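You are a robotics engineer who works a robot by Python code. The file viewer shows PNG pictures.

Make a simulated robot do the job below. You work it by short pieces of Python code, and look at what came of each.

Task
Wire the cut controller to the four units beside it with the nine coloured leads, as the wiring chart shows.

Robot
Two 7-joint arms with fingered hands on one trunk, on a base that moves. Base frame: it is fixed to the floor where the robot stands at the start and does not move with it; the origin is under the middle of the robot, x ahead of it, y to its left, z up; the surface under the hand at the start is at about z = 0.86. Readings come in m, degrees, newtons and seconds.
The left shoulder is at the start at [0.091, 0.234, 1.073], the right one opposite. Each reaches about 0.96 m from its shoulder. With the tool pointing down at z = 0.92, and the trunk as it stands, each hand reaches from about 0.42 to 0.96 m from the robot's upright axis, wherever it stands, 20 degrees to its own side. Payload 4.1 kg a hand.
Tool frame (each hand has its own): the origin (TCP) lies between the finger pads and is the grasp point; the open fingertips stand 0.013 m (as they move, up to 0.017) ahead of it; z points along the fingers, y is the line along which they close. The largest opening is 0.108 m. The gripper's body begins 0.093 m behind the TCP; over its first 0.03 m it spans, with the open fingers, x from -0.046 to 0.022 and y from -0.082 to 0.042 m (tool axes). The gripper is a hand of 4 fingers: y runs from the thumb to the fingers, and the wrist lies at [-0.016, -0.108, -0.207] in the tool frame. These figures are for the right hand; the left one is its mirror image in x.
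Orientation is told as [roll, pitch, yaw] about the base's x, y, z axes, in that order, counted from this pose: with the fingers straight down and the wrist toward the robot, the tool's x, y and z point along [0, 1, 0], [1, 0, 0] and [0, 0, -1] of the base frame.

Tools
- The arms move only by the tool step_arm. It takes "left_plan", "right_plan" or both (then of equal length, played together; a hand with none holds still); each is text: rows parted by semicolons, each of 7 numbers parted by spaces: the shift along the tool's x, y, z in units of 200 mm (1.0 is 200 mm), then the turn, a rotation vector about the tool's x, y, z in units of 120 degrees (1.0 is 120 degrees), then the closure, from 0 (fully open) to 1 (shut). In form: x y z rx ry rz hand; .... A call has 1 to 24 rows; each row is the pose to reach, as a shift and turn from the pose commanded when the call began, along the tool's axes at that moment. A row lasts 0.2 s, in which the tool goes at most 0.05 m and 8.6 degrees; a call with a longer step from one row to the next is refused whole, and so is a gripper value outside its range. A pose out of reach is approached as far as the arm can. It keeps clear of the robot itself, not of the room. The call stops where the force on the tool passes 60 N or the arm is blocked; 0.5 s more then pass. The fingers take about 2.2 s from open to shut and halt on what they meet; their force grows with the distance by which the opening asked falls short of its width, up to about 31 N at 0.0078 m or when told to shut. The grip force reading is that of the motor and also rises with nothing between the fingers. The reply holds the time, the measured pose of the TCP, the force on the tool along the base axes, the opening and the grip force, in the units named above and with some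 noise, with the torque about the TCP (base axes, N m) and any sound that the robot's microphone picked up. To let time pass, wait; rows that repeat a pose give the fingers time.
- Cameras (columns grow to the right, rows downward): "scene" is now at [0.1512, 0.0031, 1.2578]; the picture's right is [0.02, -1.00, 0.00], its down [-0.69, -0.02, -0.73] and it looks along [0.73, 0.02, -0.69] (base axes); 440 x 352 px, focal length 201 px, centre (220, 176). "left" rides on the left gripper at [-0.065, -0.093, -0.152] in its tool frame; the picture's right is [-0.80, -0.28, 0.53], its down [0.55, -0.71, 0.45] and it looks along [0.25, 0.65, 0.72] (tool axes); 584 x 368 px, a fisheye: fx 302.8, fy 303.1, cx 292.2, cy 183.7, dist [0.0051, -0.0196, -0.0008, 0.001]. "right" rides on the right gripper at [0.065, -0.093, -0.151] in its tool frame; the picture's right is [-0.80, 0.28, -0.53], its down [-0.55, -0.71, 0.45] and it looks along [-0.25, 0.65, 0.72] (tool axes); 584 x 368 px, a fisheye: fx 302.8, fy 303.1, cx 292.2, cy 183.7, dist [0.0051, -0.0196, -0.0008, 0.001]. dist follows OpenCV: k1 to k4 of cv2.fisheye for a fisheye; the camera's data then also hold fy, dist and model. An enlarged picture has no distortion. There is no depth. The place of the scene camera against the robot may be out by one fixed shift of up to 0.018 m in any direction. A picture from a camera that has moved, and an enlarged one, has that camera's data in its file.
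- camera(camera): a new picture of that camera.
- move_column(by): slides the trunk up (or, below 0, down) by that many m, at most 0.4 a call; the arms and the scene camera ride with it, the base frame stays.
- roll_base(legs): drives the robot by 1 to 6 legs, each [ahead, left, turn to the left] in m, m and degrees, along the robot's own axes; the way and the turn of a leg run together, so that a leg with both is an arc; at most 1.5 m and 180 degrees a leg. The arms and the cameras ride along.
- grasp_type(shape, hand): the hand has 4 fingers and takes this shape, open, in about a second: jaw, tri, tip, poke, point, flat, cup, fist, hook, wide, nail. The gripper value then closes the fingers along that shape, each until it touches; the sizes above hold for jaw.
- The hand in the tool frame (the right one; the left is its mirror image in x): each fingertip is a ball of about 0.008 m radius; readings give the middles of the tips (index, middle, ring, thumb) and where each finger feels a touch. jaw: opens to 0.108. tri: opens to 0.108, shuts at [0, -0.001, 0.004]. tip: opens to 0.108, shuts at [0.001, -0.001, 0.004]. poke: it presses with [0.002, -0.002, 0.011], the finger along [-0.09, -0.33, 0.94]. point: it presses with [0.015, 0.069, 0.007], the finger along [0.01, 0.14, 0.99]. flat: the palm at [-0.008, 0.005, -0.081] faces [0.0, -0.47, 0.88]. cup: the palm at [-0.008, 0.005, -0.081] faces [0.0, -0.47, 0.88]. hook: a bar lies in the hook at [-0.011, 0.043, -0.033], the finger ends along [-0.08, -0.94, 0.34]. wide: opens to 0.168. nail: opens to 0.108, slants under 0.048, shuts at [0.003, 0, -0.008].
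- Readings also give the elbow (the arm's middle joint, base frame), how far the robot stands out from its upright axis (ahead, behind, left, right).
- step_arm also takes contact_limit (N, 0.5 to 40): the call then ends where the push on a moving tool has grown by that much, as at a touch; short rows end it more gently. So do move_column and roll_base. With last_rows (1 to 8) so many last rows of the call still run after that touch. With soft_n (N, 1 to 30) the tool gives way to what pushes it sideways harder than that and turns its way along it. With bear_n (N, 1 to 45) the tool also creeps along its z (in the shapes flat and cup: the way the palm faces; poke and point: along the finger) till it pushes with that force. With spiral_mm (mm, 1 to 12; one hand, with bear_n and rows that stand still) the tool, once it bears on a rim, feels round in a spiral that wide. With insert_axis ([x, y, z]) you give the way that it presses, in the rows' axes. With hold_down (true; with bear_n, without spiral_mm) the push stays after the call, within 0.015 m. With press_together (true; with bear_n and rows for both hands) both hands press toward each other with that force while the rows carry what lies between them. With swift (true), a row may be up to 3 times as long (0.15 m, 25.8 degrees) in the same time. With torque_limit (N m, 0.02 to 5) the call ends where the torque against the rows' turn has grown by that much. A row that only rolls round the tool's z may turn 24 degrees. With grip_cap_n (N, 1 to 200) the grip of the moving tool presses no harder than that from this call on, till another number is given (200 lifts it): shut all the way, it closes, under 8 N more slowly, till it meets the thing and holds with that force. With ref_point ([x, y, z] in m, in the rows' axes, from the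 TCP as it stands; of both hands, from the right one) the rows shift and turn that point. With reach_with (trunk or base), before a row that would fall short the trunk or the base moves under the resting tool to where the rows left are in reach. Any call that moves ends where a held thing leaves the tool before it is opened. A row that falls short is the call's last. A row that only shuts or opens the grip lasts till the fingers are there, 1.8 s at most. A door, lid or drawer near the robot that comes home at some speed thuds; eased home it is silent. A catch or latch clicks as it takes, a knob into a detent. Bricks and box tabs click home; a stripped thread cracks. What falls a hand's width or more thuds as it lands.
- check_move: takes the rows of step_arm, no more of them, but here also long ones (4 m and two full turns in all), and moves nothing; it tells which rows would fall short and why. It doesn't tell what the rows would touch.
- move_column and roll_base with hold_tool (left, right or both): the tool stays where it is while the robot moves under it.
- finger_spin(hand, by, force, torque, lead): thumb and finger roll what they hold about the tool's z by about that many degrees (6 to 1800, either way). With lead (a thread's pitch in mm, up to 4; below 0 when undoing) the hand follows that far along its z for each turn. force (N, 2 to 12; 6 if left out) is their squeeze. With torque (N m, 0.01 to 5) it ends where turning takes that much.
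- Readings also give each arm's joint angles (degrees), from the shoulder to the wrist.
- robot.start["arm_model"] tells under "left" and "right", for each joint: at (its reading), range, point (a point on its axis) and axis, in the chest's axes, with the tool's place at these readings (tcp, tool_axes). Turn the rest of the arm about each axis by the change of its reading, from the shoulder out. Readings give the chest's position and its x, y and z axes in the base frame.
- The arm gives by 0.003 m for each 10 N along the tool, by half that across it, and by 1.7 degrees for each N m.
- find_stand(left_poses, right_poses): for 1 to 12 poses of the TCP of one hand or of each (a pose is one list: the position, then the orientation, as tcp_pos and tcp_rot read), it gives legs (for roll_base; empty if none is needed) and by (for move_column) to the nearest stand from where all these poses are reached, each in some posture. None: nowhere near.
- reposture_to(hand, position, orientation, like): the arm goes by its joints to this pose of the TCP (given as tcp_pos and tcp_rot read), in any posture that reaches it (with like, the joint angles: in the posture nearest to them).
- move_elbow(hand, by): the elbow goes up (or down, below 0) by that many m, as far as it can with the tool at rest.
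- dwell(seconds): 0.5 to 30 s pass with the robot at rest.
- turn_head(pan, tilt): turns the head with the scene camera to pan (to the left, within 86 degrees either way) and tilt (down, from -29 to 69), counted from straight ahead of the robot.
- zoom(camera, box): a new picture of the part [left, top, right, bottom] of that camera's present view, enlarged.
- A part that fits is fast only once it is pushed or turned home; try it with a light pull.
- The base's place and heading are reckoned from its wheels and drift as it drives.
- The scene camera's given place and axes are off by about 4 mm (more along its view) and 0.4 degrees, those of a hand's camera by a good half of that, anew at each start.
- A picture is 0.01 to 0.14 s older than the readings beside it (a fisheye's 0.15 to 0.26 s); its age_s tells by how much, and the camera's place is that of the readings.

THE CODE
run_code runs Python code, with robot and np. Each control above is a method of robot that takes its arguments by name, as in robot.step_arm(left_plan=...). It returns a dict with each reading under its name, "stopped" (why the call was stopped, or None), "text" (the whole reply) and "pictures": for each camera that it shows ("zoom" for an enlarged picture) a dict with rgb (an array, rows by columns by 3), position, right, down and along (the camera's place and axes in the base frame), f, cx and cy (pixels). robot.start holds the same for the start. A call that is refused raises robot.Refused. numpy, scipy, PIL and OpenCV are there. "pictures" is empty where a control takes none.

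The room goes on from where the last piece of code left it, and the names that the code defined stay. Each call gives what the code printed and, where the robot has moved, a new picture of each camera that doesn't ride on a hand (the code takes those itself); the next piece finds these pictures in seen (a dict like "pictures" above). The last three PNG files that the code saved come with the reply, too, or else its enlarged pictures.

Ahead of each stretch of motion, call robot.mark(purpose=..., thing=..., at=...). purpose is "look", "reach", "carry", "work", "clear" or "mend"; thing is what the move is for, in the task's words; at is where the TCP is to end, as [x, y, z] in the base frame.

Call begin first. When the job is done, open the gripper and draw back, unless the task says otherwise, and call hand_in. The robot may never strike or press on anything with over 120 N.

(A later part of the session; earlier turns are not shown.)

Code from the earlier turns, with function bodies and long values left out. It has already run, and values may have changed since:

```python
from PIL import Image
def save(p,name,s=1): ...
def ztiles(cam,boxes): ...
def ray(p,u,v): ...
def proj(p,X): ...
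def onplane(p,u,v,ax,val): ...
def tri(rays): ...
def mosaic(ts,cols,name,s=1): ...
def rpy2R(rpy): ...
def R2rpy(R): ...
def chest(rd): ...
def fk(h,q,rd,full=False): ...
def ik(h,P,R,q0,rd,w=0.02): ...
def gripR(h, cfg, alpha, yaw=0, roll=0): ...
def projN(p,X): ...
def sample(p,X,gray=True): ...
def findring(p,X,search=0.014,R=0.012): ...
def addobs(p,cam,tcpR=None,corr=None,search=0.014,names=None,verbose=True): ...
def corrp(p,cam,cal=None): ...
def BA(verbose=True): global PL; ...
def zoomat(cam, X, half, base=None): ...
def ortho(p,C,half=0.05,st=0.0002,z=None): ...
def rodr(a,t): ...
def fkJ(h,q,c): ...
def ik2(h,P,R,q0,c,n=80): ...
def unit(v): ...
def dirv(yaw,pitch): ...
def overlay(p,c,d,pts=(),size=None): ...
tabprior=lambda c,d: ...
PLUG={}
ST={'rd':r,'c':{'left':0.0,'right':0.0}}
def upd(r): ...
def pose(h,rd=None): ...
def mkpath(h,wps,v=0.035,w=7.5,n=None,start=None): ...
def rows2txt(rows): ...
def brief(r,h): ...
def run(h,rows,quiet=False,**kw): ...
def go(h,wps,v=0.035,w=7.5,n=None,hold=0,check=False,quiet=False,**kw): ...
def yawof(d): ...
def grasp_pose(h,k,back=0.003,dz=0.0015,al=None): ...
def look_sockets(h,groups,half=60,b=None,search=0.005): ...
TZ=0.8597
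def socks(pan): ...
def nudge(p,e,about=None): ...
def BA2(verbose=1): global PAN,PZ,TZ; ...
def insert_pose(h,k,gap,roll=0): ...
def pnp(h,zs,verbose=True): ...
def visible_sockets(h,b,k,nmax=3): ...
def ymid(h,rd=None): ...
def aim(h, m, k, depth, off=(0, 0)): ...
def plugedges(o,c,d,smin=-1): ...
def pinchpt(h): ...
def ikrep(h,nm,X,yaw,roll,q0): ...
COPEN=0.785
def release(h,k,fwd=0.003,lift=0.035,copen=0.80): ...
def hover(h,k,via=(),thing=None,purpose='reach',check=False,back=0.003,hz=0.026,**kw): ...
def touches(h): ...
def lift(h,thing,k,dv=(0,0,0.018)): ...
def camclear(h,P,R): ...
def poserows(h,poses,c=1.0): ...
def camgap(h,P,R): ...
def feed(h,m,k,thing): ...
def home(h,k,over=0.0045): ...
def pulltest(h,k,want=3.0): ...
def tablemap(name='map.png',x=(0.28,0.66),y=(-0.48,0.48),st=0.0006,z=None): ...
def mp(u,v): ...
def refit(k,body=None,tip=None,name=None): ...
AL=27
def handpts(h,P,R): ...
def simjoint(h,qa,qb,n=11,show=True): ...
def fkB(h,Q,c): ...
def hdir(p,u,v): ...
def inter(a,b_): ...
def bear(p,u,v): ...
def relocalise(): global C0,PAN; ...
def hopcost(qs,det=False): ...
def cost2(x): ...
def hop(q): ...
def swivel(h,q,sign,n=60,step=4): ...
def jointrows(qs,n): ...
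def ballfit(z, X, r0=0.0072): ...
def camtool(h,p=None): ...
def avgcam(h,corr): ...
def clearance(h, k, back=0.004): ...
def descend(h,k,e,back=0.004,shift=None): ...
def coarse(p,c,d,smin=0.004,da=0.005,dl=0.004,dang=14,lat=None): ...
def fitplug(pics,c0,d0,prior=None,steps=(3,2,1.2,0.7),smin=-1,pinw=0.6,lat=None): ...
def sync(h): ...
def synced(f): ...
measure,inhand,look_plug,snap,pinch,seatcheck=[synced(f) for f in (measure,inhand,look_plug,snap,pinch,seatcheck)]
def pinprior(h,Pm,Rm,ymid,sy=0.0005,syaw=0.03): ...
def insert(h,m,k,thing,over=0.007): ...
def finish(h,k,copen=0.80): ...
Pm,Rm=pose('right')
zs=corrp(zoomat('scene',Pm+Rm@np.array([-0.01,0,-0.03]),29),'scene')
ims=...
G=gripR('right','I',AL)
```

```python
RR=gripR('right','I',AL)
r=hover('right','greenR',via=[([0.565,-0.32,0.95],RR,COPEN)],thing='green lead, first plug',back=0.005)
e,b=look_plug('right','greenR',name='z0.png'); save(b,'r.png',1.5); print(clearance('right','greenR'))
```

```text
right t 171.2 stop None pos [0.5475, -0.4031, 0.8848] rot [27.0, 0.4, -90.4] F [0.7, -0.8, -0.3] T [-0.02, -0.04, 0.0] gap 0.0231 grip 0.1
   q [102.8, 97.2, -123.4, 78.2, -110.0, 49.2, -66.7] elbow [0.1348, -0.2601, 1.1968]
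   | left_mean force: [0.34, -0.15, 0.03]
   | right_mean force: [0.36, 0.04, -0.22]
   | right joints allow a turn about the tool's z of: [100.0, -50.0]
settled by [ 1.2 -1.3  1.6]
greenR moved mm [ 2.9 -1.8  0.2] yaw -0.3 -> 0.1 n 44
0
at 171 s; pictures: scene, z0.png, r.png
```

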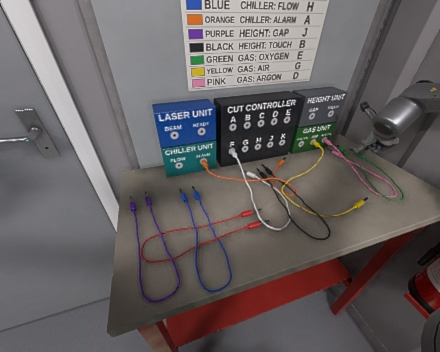

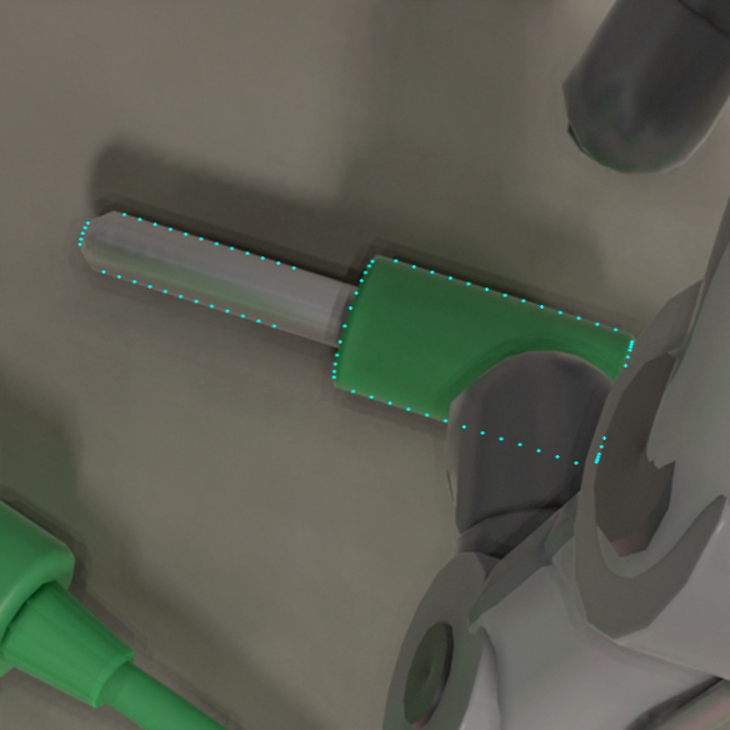

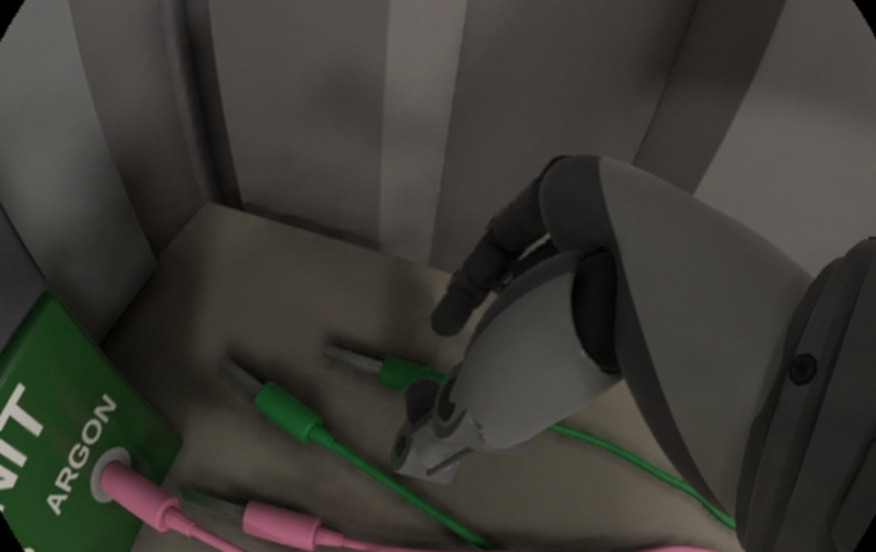

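```python
def nailsdown(h):
    t=ST['rd'].get(h+'_touch') or [None]*4
    good=lambda x:x is not None and abs(x[1])<0.026 and x[2]>-0.004
    bad=[x for x in t if x is not None and not good(x)]
    return (good(t[0]) or good(t[3])) and not bad
e=np.array([0,0,-0.0012,0,0,0])
r=descend('right','greenR',e,back=0.0055)
if nailsdown('right'):
    r=pinch('right'); lift('right','green lead to gas OXYGEN','OXYGEN')
else: snap('right')
```

```text
shift 0.0 mm
xy error [0.1 0.1 0. ]
right t 174.2 stop None pos [0.5527, -0.404, 0.8615] rot [26.9, -0.3, -90.3] F [0.3, 0.2, 2.8] T [0.0, 0.01, -0.02] gap 0.0236 grip 0.0
   q [99.5, 94.8, -123.6, 76.9, -110.8, 46.7, -63.9] elbow [0.1478, -0.2591, 1.1922]
   | left_mean force: [0.1, -0.04, 0.11]
   | right_mean force: [0.25, -0.12, 1.19]
   | right_touch: [[-0.0035, 0.0152, 0.0003], -, -, [-0.0052, -0.0132, -0.0013]]
   | right joints allow a turn about the tool's z of: [100.0, -150.0]
settled by [-0.3 -1.5  2.6]
before pinch: centre ahead 4.3 mm, lateral -0.1, yaw diff 0.4, n 55
right t 175.9 stop None pos [0.5531, -0.4023, 0.8608] rot [26.9, -0.2, -89.9] F [0.8, -0.8, 2.5] T [-0.02, 0.01, -0.01] gap 0.0108 grip 5.3
   q [99.3, 94.9, -123.6, 76.9, -110.6, 46.2, -64.5] elbow [0.1508, -0.258, 1.191]
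   | left_mean force: [0.35, -0.18, -0.02]
   | right_mean force: [0.2, -0.12, 2.75]
   | right_touch: [[0.0013, 0.0073, -0.0049], -, -, [0.0002, -0.0071, -0.0071]]
   | right joints allow a turn about the tool's z of: [100.0, -150.0]
right t 177.0 stop None pos [0.5542, -0.4043, 0.8772] rot [26.9, -0.2, -89.8] F [0.4, 0.6, -0.7] T [0.01, 0.02, -0.01] gap 0.0088 grip 11.4
   q [100.9, 96.0, -122.6, 77.1, -109.9, 48.1, -66.9] elbow [0.1427, -0.2606, 1.1926]
   | right_touch: [[0.0026, 0.0064, -0.006], -, -, [0.0014, -0.0055, -0.0074]]
   | right joints allow a turn about the tool's z of: [90.0, -50.0]
settled by [-0.3 -1.9  1.9]
held: ahead of pinch 3.5, below 2.1 mm, alpha 27.6, yaw -2.5, n 45 tips [ 0.0036  0.0118 -0.0071] [ 0.0021 -0.0123 -0.0085]
at 177 s; pictures: scene, z1.png, z0.png
```

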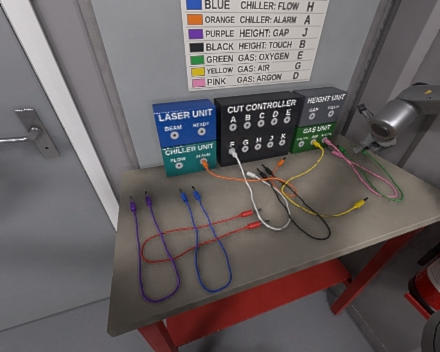

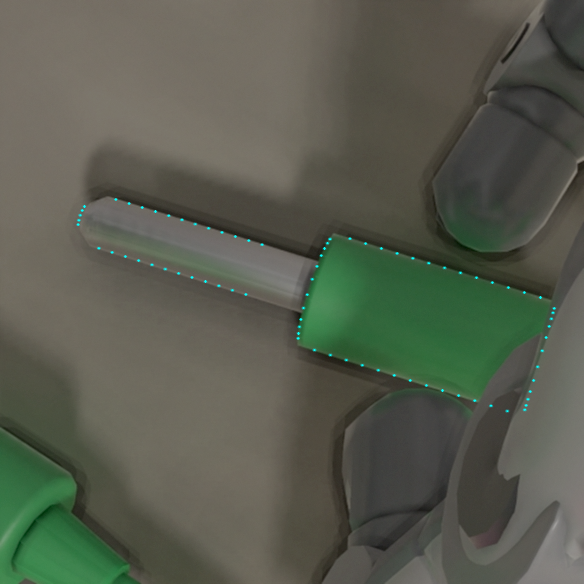

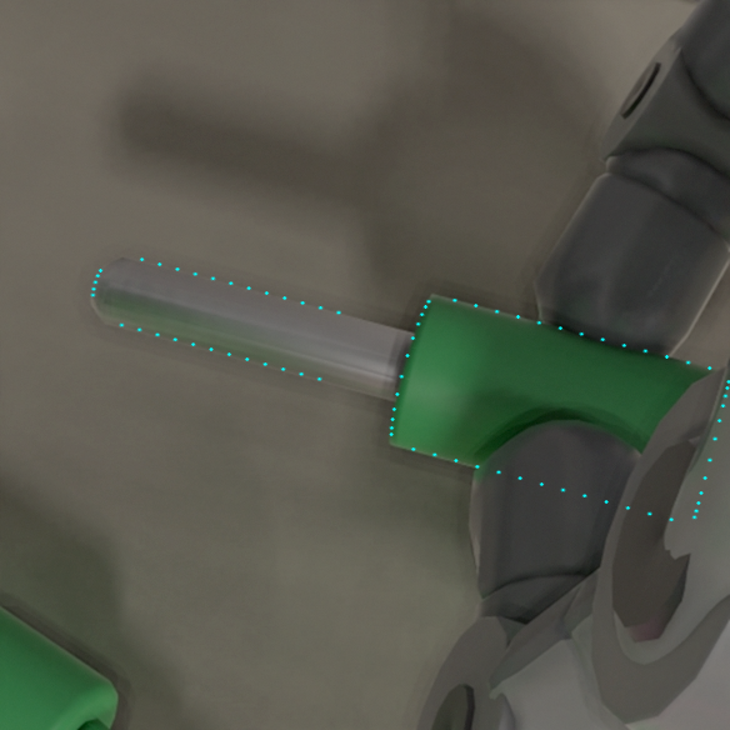

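```python
P,R=insert_pose('right','OXYGEN',0.008,roll=-3)
r=go('right',[([0.525,-0.36,0.93],R),([0.505,-0.25,0.945],R),([0.54,-0.2,0.915],R),(P,R)],v=0.026,hold=2)
m=measure('right','OXYGEN'); camclear('right',*aim('right',m,'OXYGEN',0.03)); save(m['b'],'r.png',1.5)
```

```text
right t 180.5 stop None pos [0.5829, -0.1994, 0.8936] rot [27.8, -3.1, -92.5] F [0.1, -0.3, -0.2] T [0.02, 0.01, -0.01] gap 0.0079 grip 12.2
   q [106.6, 83.2, -117.3, 99.5, -119.6, 74.9, -35.4] elbow [0.2162, -0.2182, 1.2208]
   | left_mean force: [-0.03, -0.32, -0.14]
   | right_mean force: [0.15, 0.11, -0.21]
   | right_touch: [[0.0017, 0.0067, -0.0055], -, -, [0.0015, -0.0067, -0.0073]]
   | right joints allow a turn about the tool's z of: [240.0, -110.0]
settled by [ 0.6 -0.4  2.3]
pnp [('OXYGEN', 72), ('K', 72), ('GAP', 72), ('E', 51)] [-1.99  0.7  -2.32  0.87 -0.1   3.19] res 0.3
tool (array([ 0.0042, -0.0004, -0.0029]), array([ 0.905 , -0.03  ,  0.4244])) n 48 | tip-socket mm [-10.03   1.02  -1.11] yaw,pitch -0.53 2.53
camera housing: gap to panel 3.6 mm, lowest z 1.048, optical centre gap 17.4
at 181 s; pictures: scene, z0.png, r.png
```

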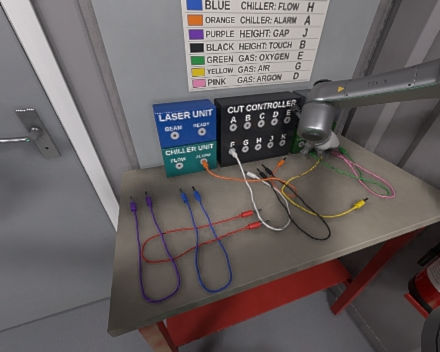

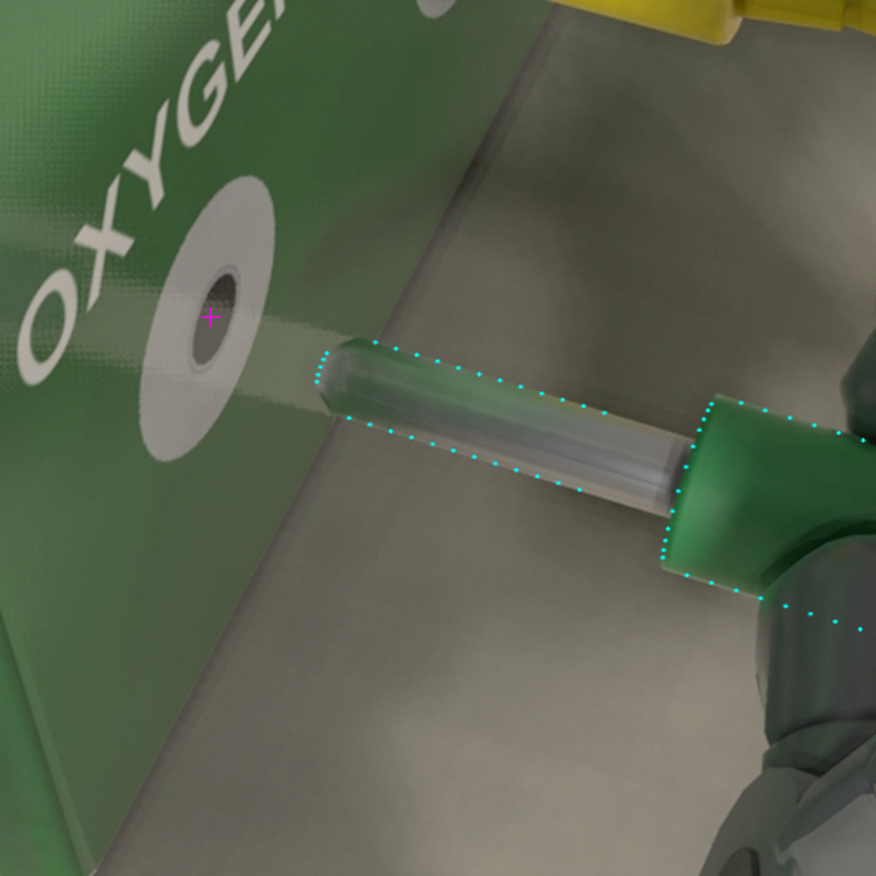

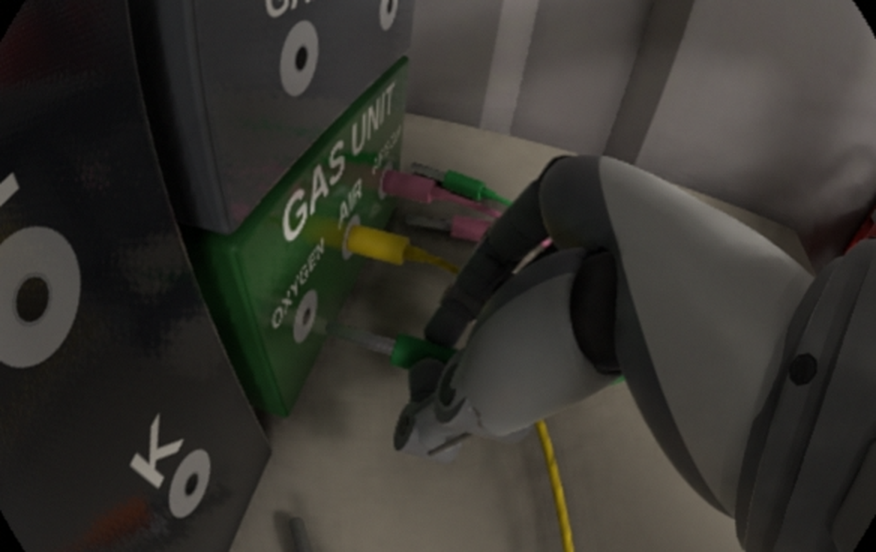

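```python
ok=insert('right',m,'OXYGEN','green plug'); print(ok)
```

```text
right t 182.8 stop None pos [0.6056, -0.2014, 0.8961] rot [25.4, -2.9, -92.0] F [-3.4, -1.0, -0.6] T [-0.01, -0.03, -0.02] gap 0.0084 grip 20.6
   q [105.7, 80.3, -116.3, 93.3, -116.1, 74.1, -41.0] elbow [0.2364, -0.2063, 1.2224]
   | right_touch: [[0.0019, 0.0065, -0.0062], -, -, [0.0011, -0.0064, -0.0071]]
   | right joints allow a turn about the tool's z of: [360.0, -100.0]
depth by readings 12.3 mm
lean 1.4 cam gap 7.1
right t 185.6 stop stopped in row 11 (right hand): the force on the tool changed by as much as was asked; the commanded pose now lies on the row's line, as far along as the tool got pos [0.6248, -0.2004, 0.8957] rot [26.8, -3.4, -92.0] F [-6.8, 0.1, 0.6] T [0.0, -0.04, -0.03] gap 0.0075 grip 25.9
   q [104.3, 78.1, -115.4, 90.0, -116.8, 72.8, -40.7] elbow [0.2494, -0.1998, 1.2173]
   | left_mean force: [-0.09, 0.08, 0.08]
   | right_mean force: [-17.34, 0.35, -3.37]
   | right_touch: [[0.002, 0.0063, -0.0059], -, -, [0.0023, -0.0062, -0.0047]]
   | right joints allow a turn about the tool's z of: [360.0, -140.0]
   | heard: snap
   | stopped in row 11 (right hand): the force on the tool changed by as much as was asked; the commanded pose now lies on the row's line, as far along as the tool got
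settled by [ 0.7 -0.7  2.6]
True
at 186 s; pictures: scene, z0.png
```

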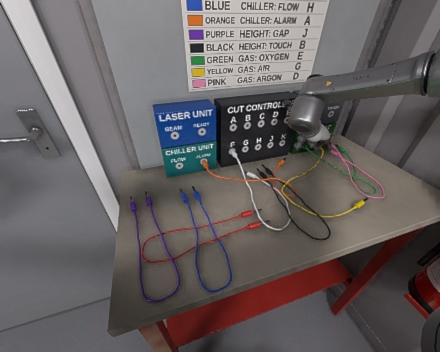

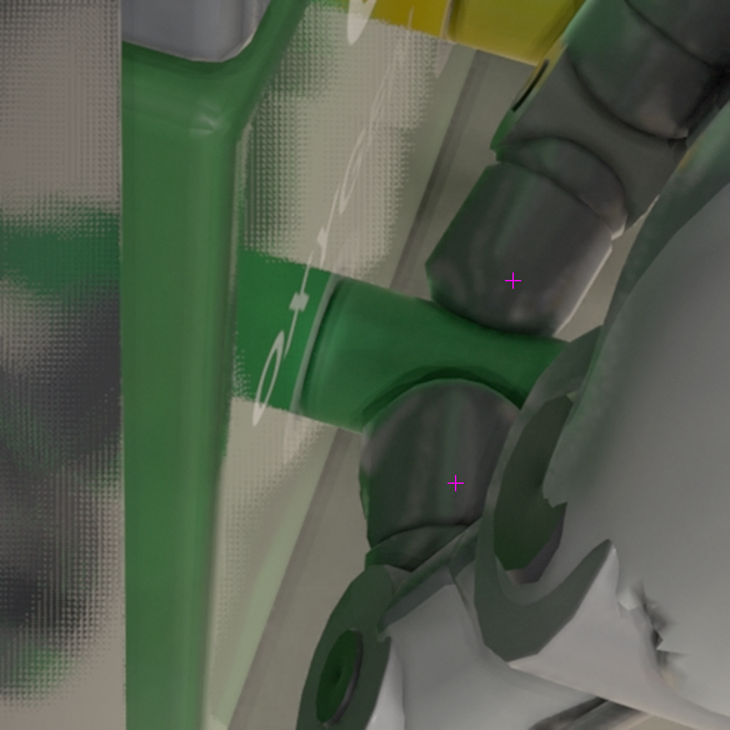

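```python
def pulltest(h,k,want=3.0):
    rd=ST['rd']; F=(rd[h+'_ft_force'] if rd['stopped'] or not rd.get(h+'_mean force') else rd[h+'_mean force'])[0]
    back=(-F+want)/2250.
    Pm,Rm=pose(h)
    robot.mark(purpose='work',thing='light pull on plug in '+k,at=(Pm-[0.002,0,0]).tolist())
    return go(h,[(Pm+[-back,0,0],Rm)],n=3,hold=3)
if finish('right','OXYGEN',copen=0.82):
    del PLUG['greenR']; tablemap(); snap('right','z0.png',half=80)
```

```text
right t 187.2 stop None pos [0.6238, -0.1998, 0.8957] rot [26.7, -3.2, -92.0] F [5.2, -1.4, 0.4] T [-0.02, 0.05, -0.01] gap 0.0073 grip 26.0
   q [104.5, 78.5, -115.4, 90.6, -116.9, 73.0, -40.6] elbow [0.2479, -0.2044, 1.2168]
   | left_mean force: [0.02, -0.04, 0.21]
   | right_mean force: [4.3, -0.79, 0.31]
   | right_touch: [[0.0015, 0.0057, -0.0057], -, -, [0.0007, -0.0063, -0.0048]]
   | right joints allow a turn about the tool's z of: [360.0, -130.0]
settled by [ 0.1 -1.4  1.4]
pull 4.3 N
right t 190.6 stop None pos [0.5947, -0.1976, 0.9258] rot [26.6, -3.2, -92.1] F [0.3, 0.0, 0.4] T [0.01, 0.0, 0.01] gap 0.0201 grip 0.0
   q [108.5, 83.4, -114.8, 96.6, -116.8, 77.2, -41.8] elbow [0.2161, -0.2162, 1.2278]
   | right joints allow a turn about the tool's z of: [360.0, -90.0]
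settled by [ 0.3 -1.7  3.5]
at 191 s; pictures: scene, z1.png, map.png, z0.png
```

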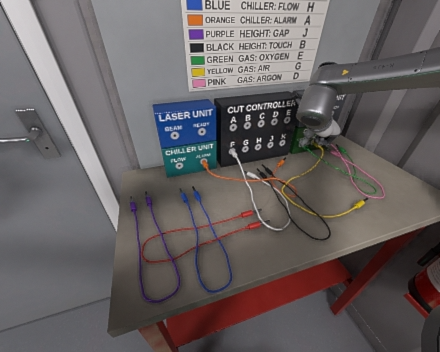

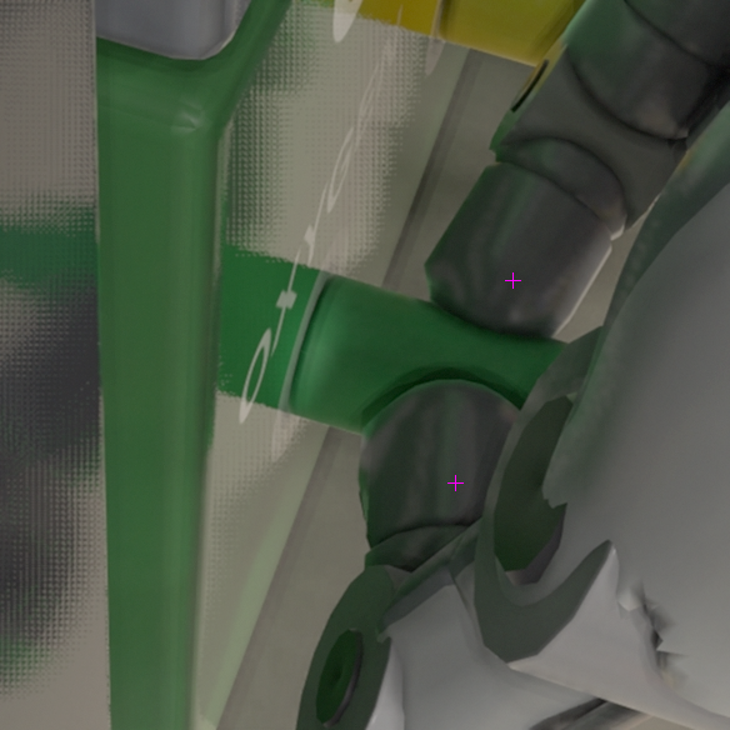

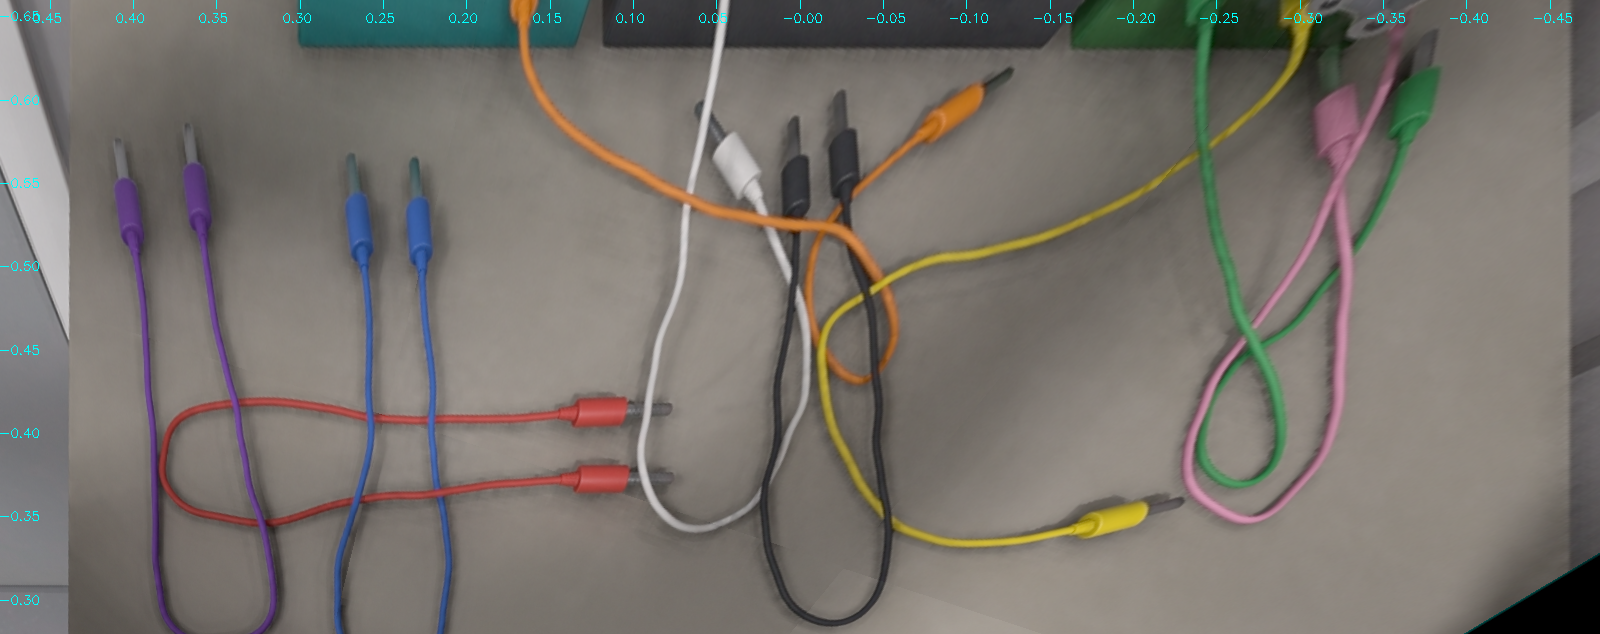

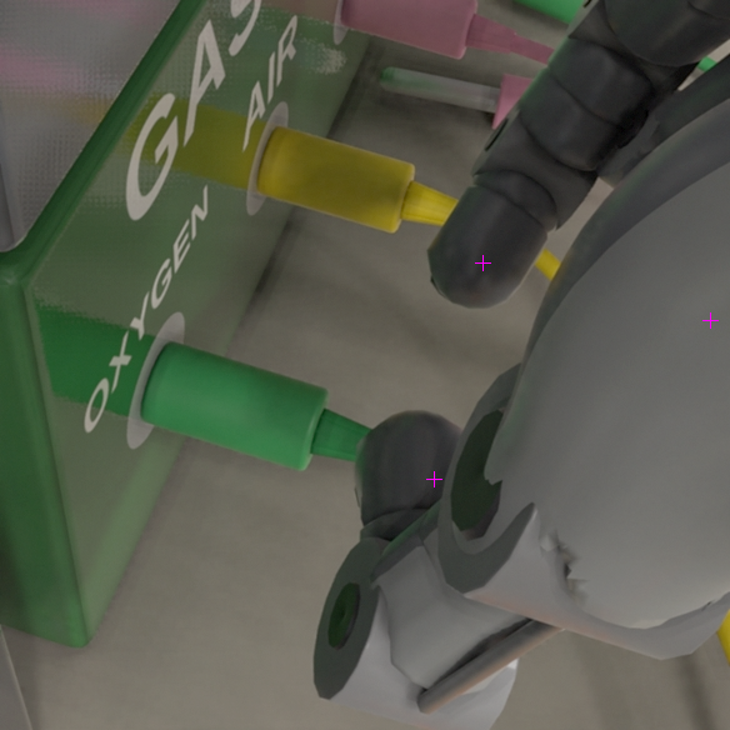

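```python
AL=13
def W(h,x,y,nh,yaw=0,c=None,e=np.zeros(3),roll=0):
    R=gripR(h,'I',AL,yaw,roll); return (np.array([x,y,TZ+0.008+nh])-R@pinchpt(h)-e[:3],R,COPEN if c is None else c)
robot.mark(purpose='reach',thing='white lead, second plug',at=W('right',0.556,0.057,0)[0].tolist())
wp=[([0.555,-0.12,0.955],gripR('right','I',20),COPEN),W('right',0.556,0.0,0.075),W('right',0.560,0.020,0.042)]
go('right',wp,check=True)
r=go('right',wp,hold=2)
e,b=look_plug('right','whiteR',name='z0.png',smin=-0.01); save(b,'r.png',2)
```

```text
9 rows: every row is in reach
right fingertips at the last pose, as now bent (base frame): [[0.56, 0.002, 0.908], [0.539, 0.025, 0.948], [0.52, 0.028, 0.953], [0.557, 0.039, 0.909]]
right t 193.1 stop None pos [0.5603, 0.019, 0.9016] rot [12.7, -0.1, -90.1] F [0.7, -0.9, -0.3] T [-0.01, 0.0, -0.03] gap 0.0216 grip 0.1
   q [109.8, 61.7, -110.3, 100.4, -97.9, 91.7, -30.4] elbow [0.3168, -0.1185, 1.2425]
   | left_mean force: [-0.13, -0.33, -0.31]
   | right_mean force: [-0.36, 0.22, -0.49]
   | right joints allow a turn about the tool's z of: [230.0, -110.0]
settled by [-1.   0.   1.9]
pnp [('G', 72), ('H', 40), ('H', 72), ('J', 72), ('H', 60), ('J', 72), ('K', 71)] [-1.82  0.24 -1.67  0.31  0.37  1.27] res 0.9
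whiteR moved mm [ 0.4 -0.2  0.1] yaw 32.0 -> 32.6 n 46
at 193 s; pictures: scene, z0.png, r.png
```

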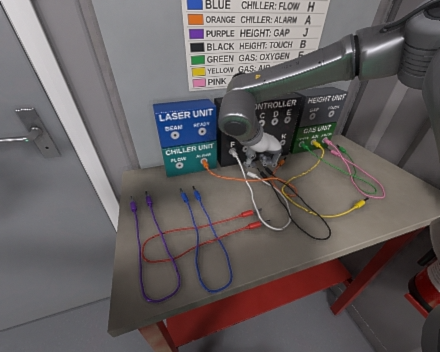

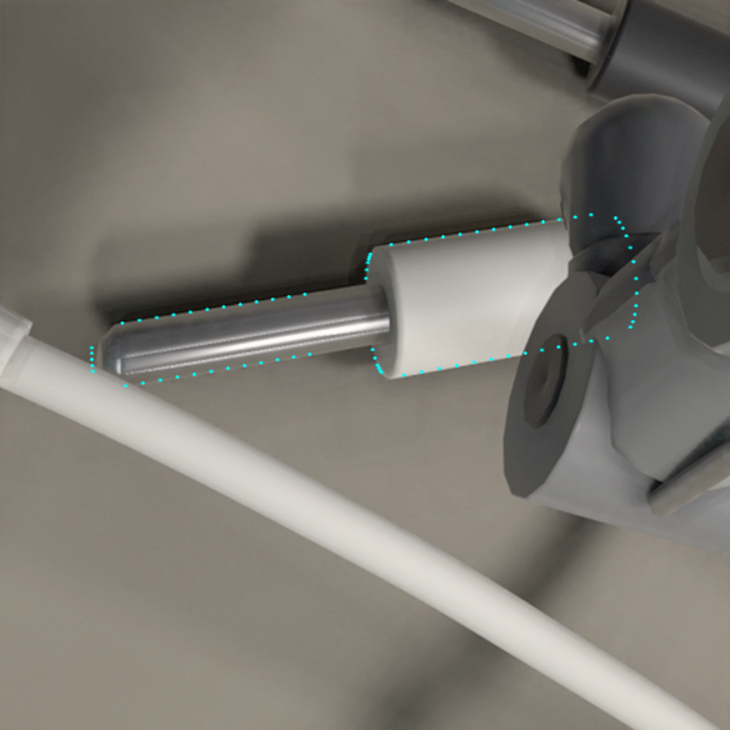

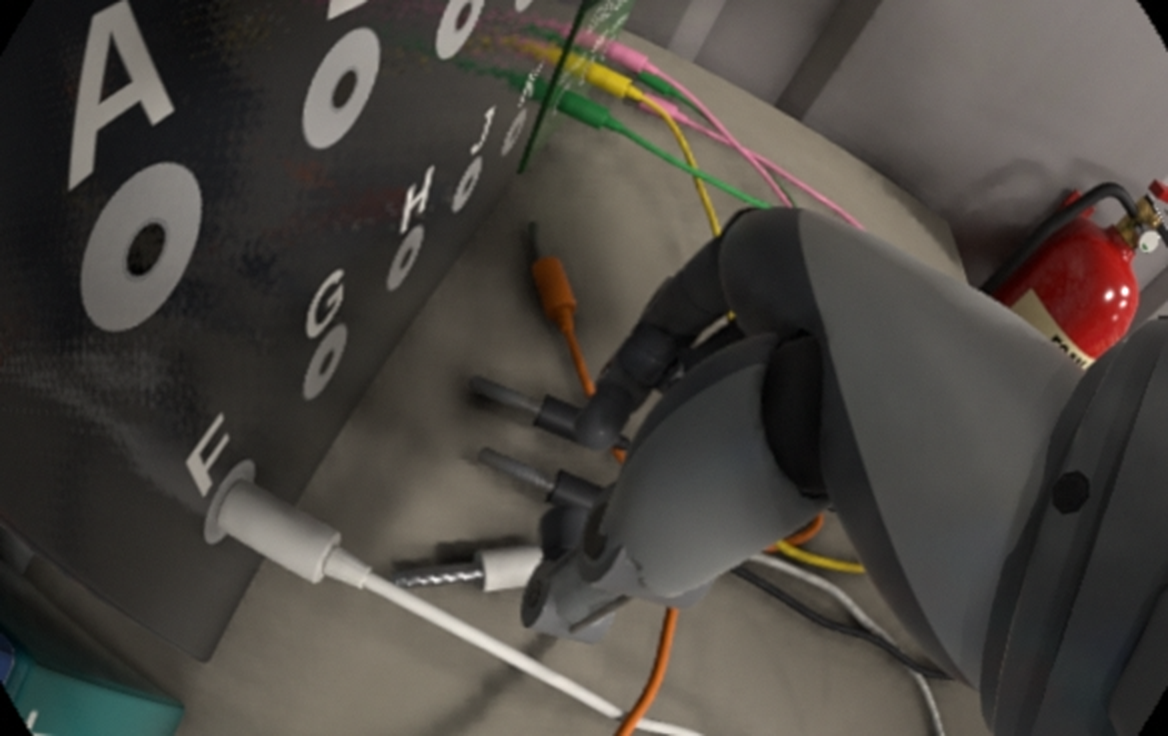

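```python
wp=[W('right',*a,e=e) for a in ((0.562,0.022,0.021),(0.562,0.039,0.0165),(0.562,0.0405,0.0045),(0.557,0.055,0.003),(0.556,0.057,0.0015))]
r=go('right',wp,v=0.005,contact_limit=5)
b=robot.camera(camera='right')['pictures']['right']; save(b,'r.png',2); snap('right',half=75)
```

```text
right t 196.9 stop None pos [0.5574, 0.0581, 0.8611] rot [12.7, -0.1, -90.1] F [0.7, -0.6, 0.3] T [0.03, -0.01, -0.02] gap 0.0242 grip 0.0
   q [106.7, 55.2, -110.3, 99.8, -98.1, 90.4, -23.8] elbow [0.3498, -0.0847, 1.2275]
   | right joints allow a turn about the tool's z of: [230.0, -130.0]
settled by [ 1.7 -1.6  2.5]
at 197 s; pictures: scene, r.png, z0.png
```

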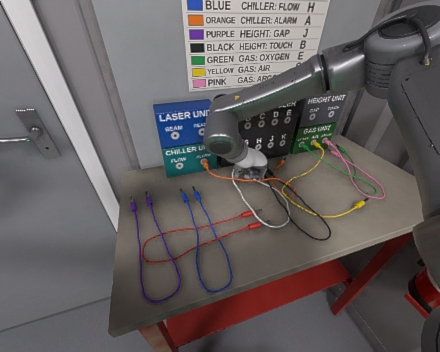

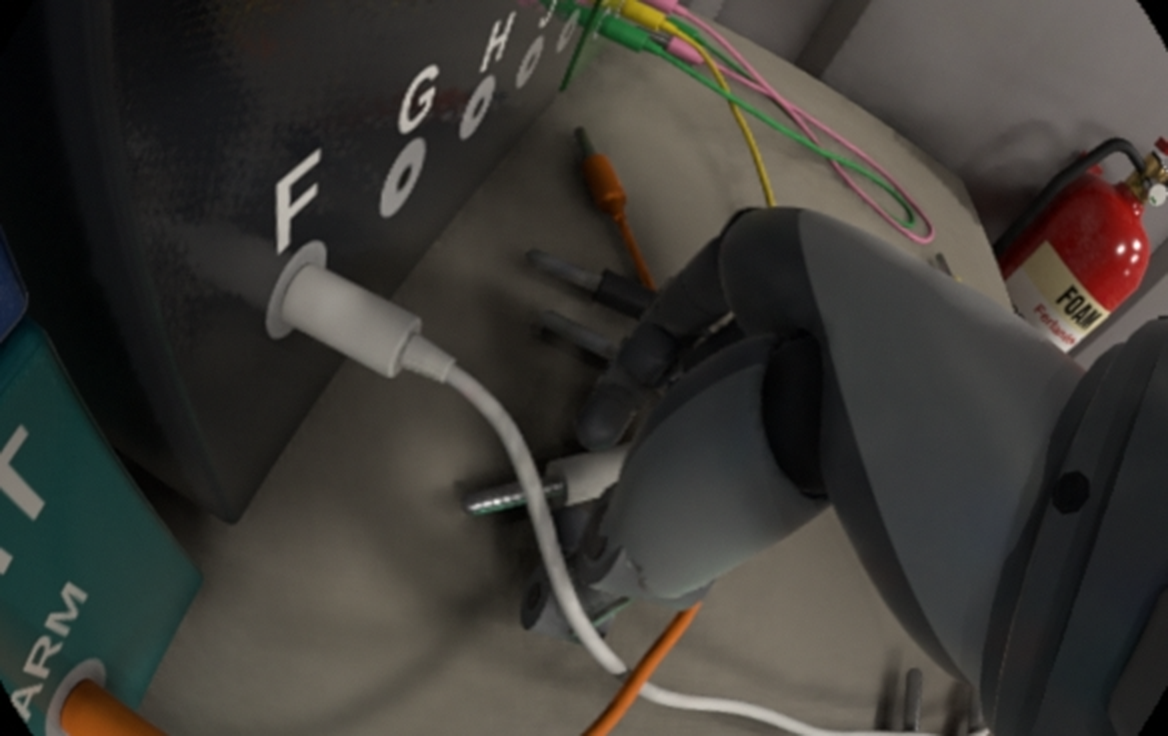

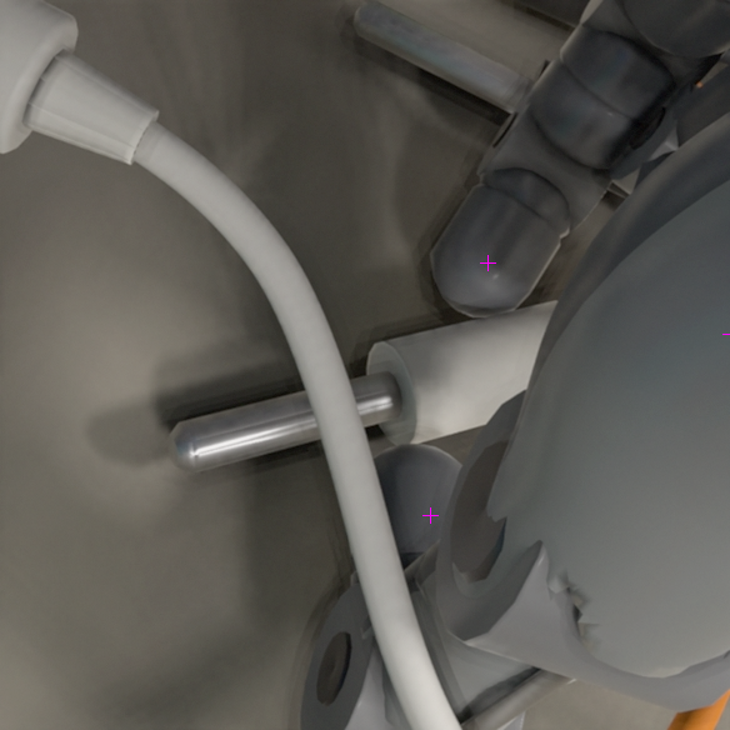

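```python
sync('right'); Pm,Rm=pose('right'); pp=Pm+Rm@pinchpt('right')
z=corrp(zoomat('right',pp+[0.012,0.008,0],60),'right'); zc=pp[2]-0.002
c,d,n=fitplug([z],np.array([pp[0]-0.004,pp[1]-0.002,zc]),dirv(np.radians(34),0),lambda c,d:[(c[2]-zc)/0.0003,d[2]/0.004],smin=-0.002,pinw=1)
print(pp,c-pp,yawof(d),n); Image.fromarray(overlay(z,c,d)).resize((730,730)).save('z0.png')
```

```text
[0.5588 0.0575 0.8718] [-0.0031 -0.0045 -0.0019] 40.874505782244206 46
at 197 s; pictures: z0.png
```

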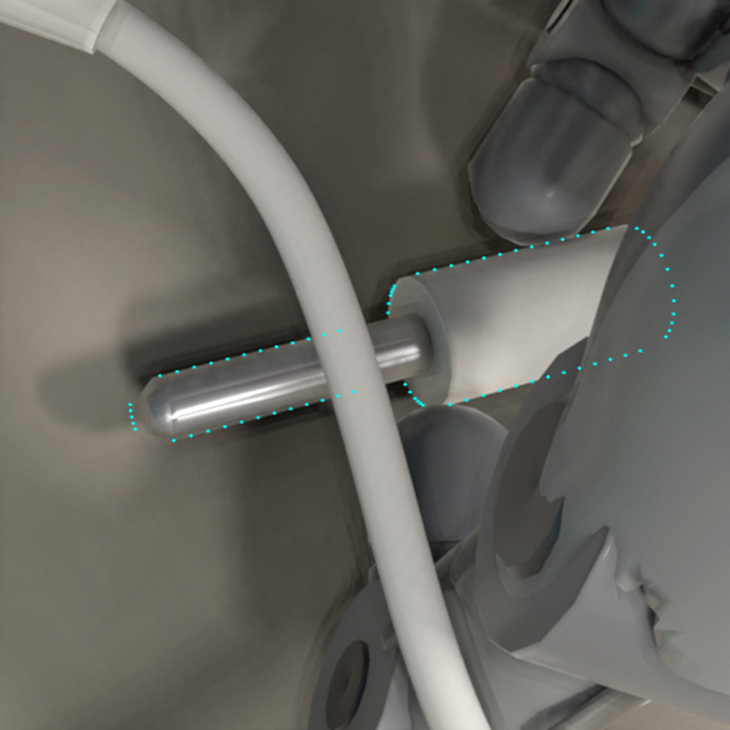

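```python
import inspect
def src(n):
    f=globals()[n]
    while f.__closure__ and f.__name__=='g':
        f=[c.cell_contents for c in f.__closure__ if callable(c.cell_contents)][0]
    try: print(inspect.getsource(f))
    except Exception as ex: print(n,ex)
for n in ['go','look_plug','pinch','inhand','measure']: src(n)
```

```text
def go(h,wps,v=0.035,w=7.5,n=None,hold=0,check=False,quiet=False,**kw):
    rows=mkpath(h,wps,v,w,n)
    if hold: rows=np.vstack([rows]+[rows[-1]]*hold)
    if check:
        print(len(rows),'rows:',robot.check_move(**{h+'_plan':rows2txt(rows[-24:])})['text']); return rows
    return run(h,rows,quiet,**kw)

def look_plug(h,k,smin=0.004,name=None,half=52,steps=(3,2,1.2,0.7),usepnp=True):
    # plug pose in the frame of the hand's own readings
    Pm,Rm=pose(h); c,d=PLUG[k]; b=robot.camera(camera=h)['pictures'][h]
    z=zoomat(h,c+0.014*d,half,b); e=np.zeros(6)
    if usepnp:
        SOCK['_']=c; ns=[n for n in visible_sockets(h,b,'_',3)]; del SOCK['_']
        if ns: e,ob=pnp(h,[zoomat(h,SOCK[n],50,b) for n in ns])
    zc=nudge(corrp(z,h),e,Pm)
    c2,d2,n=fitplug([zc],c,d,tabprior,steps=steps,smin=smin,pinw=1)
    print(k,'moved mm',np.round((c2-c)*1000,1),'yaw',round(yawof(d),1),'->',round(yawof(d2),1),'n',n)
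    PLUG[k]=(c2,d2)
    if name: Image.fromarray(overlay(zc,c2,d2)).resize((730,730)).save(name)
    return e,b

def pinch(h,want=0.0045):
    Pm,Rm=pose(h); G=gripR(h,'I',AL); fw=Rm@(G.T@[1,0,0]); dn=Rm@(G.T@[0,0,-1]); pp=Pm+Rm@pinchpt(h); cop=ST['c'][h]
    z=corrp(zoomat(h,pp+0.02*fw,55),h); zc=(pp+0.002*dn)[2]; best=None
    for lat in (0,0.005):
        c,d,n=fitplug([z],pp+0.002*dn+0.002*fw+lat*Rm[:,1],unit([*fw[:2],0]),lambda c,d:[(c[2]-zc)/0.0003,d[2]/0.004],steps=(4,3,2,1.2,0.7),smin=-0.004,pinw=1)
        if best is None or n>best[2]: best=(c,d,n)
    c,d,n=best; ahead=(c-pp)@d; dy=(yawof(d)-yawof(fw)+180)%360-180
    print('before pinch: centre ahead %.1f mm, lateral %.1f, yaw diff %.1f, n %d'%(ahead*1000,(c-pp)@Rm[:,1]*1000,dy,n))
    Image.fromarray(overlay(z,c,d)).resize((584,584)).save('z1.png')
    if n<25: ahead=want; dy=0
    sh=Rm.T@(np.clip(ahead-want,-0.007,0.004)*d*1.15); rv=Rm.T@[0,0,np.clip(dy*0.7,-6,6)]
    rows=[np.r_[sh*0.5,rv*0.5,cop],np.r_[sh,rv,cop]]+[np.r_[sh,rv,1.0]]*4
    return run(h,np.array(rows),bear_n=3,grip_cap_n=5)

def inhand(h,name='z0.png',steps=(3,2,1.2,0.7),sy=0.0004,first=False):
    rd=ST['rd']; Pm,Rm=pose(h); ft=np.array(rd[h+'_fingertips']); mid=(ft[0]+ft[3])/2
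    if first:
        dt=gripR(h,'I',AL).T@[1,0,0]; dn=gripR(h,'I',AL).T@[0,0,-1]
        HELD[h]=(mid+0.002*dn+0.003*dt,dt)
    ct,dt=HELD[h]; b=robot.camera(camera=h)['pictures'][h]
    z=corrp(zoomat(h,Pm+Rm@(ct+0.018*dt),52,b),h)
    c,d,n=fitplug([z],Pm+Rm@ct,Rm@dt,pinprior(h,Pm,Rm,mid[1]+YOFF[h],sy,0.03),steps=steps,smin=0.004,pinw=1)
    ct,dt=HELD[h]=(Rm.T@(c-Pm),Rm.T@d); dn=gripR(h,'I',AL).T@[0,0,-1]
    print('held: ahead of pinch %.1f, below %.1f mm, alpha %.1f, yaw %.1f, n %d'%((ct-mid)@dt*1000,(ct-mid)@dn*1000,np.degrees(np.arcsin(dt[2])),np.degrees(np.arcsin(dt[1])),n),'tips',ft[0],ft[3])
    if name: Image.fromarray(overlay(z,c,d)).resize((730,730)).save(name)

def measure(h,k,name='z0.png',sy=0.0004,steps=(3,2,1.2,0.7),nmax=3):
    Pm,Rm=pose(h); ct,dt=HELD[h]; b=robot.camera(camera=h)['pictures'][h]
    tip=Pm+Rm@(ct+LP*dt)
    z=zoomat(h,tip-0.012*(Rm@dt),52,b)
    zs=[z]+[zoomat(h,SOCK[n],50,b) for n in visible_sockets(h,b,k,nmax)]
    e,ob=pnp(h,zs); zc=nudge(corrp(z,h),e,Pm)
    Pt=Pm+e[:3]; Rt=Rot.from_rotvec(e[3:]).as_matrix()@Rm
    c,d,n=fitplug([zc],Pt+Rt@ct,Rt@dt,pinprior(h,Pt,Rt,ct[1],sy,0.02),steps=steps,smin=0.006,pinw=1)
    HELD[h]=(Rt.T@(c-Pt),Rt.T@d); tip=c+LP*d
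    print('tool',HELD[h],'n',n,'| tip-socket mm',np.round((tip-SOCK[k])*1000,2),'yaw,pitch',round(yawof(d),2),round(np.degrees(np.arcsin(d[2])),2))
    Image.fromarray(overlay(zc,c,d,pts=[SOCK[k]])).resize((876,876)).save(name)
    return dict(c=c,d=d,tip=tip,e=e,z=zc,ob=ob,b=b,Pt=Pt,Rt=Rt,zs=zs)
at 197 s; pictures: none, as the robot has not moved
```

```python
h='right'
z=snap(h,'z0.png',half=90,off=0.0)
b=robot.camera(camera=h)['pictures'][h]; save(b,'z1.png',2)
s=zoomat('scene',np.array([0.55,0.05,0.88]),40); save(s,'z2.png',2)
print(pose(h), ST['rd']['right_fingertips'], ST['rd']['right_touch'] if 'right_touch' in ST['rd'] else None)
Pm,Rm=pose(h); print('pinch',Pm+Rm@pinchpt(h))
```

```text
(array([0.5591, 0.0565, 0.8636]), array([[ 0.9754, -0.0011,  0.2204],
       [-0.0008, -1.    , -0.0018],
       [ 0.2204,  0.0016, -0.9754]])) [[0.0022, 0.0193, -0.0072], [-0.0088, -0.0045, -0.0506], [-0.0269, -0.0078, -0.0602], [-0.0001, -0.0203, -0.0101]] None
pinch [0.5588 0.0575 0.8718]
at 197 s; pictures: z0.png, z1.png, z2.png
```

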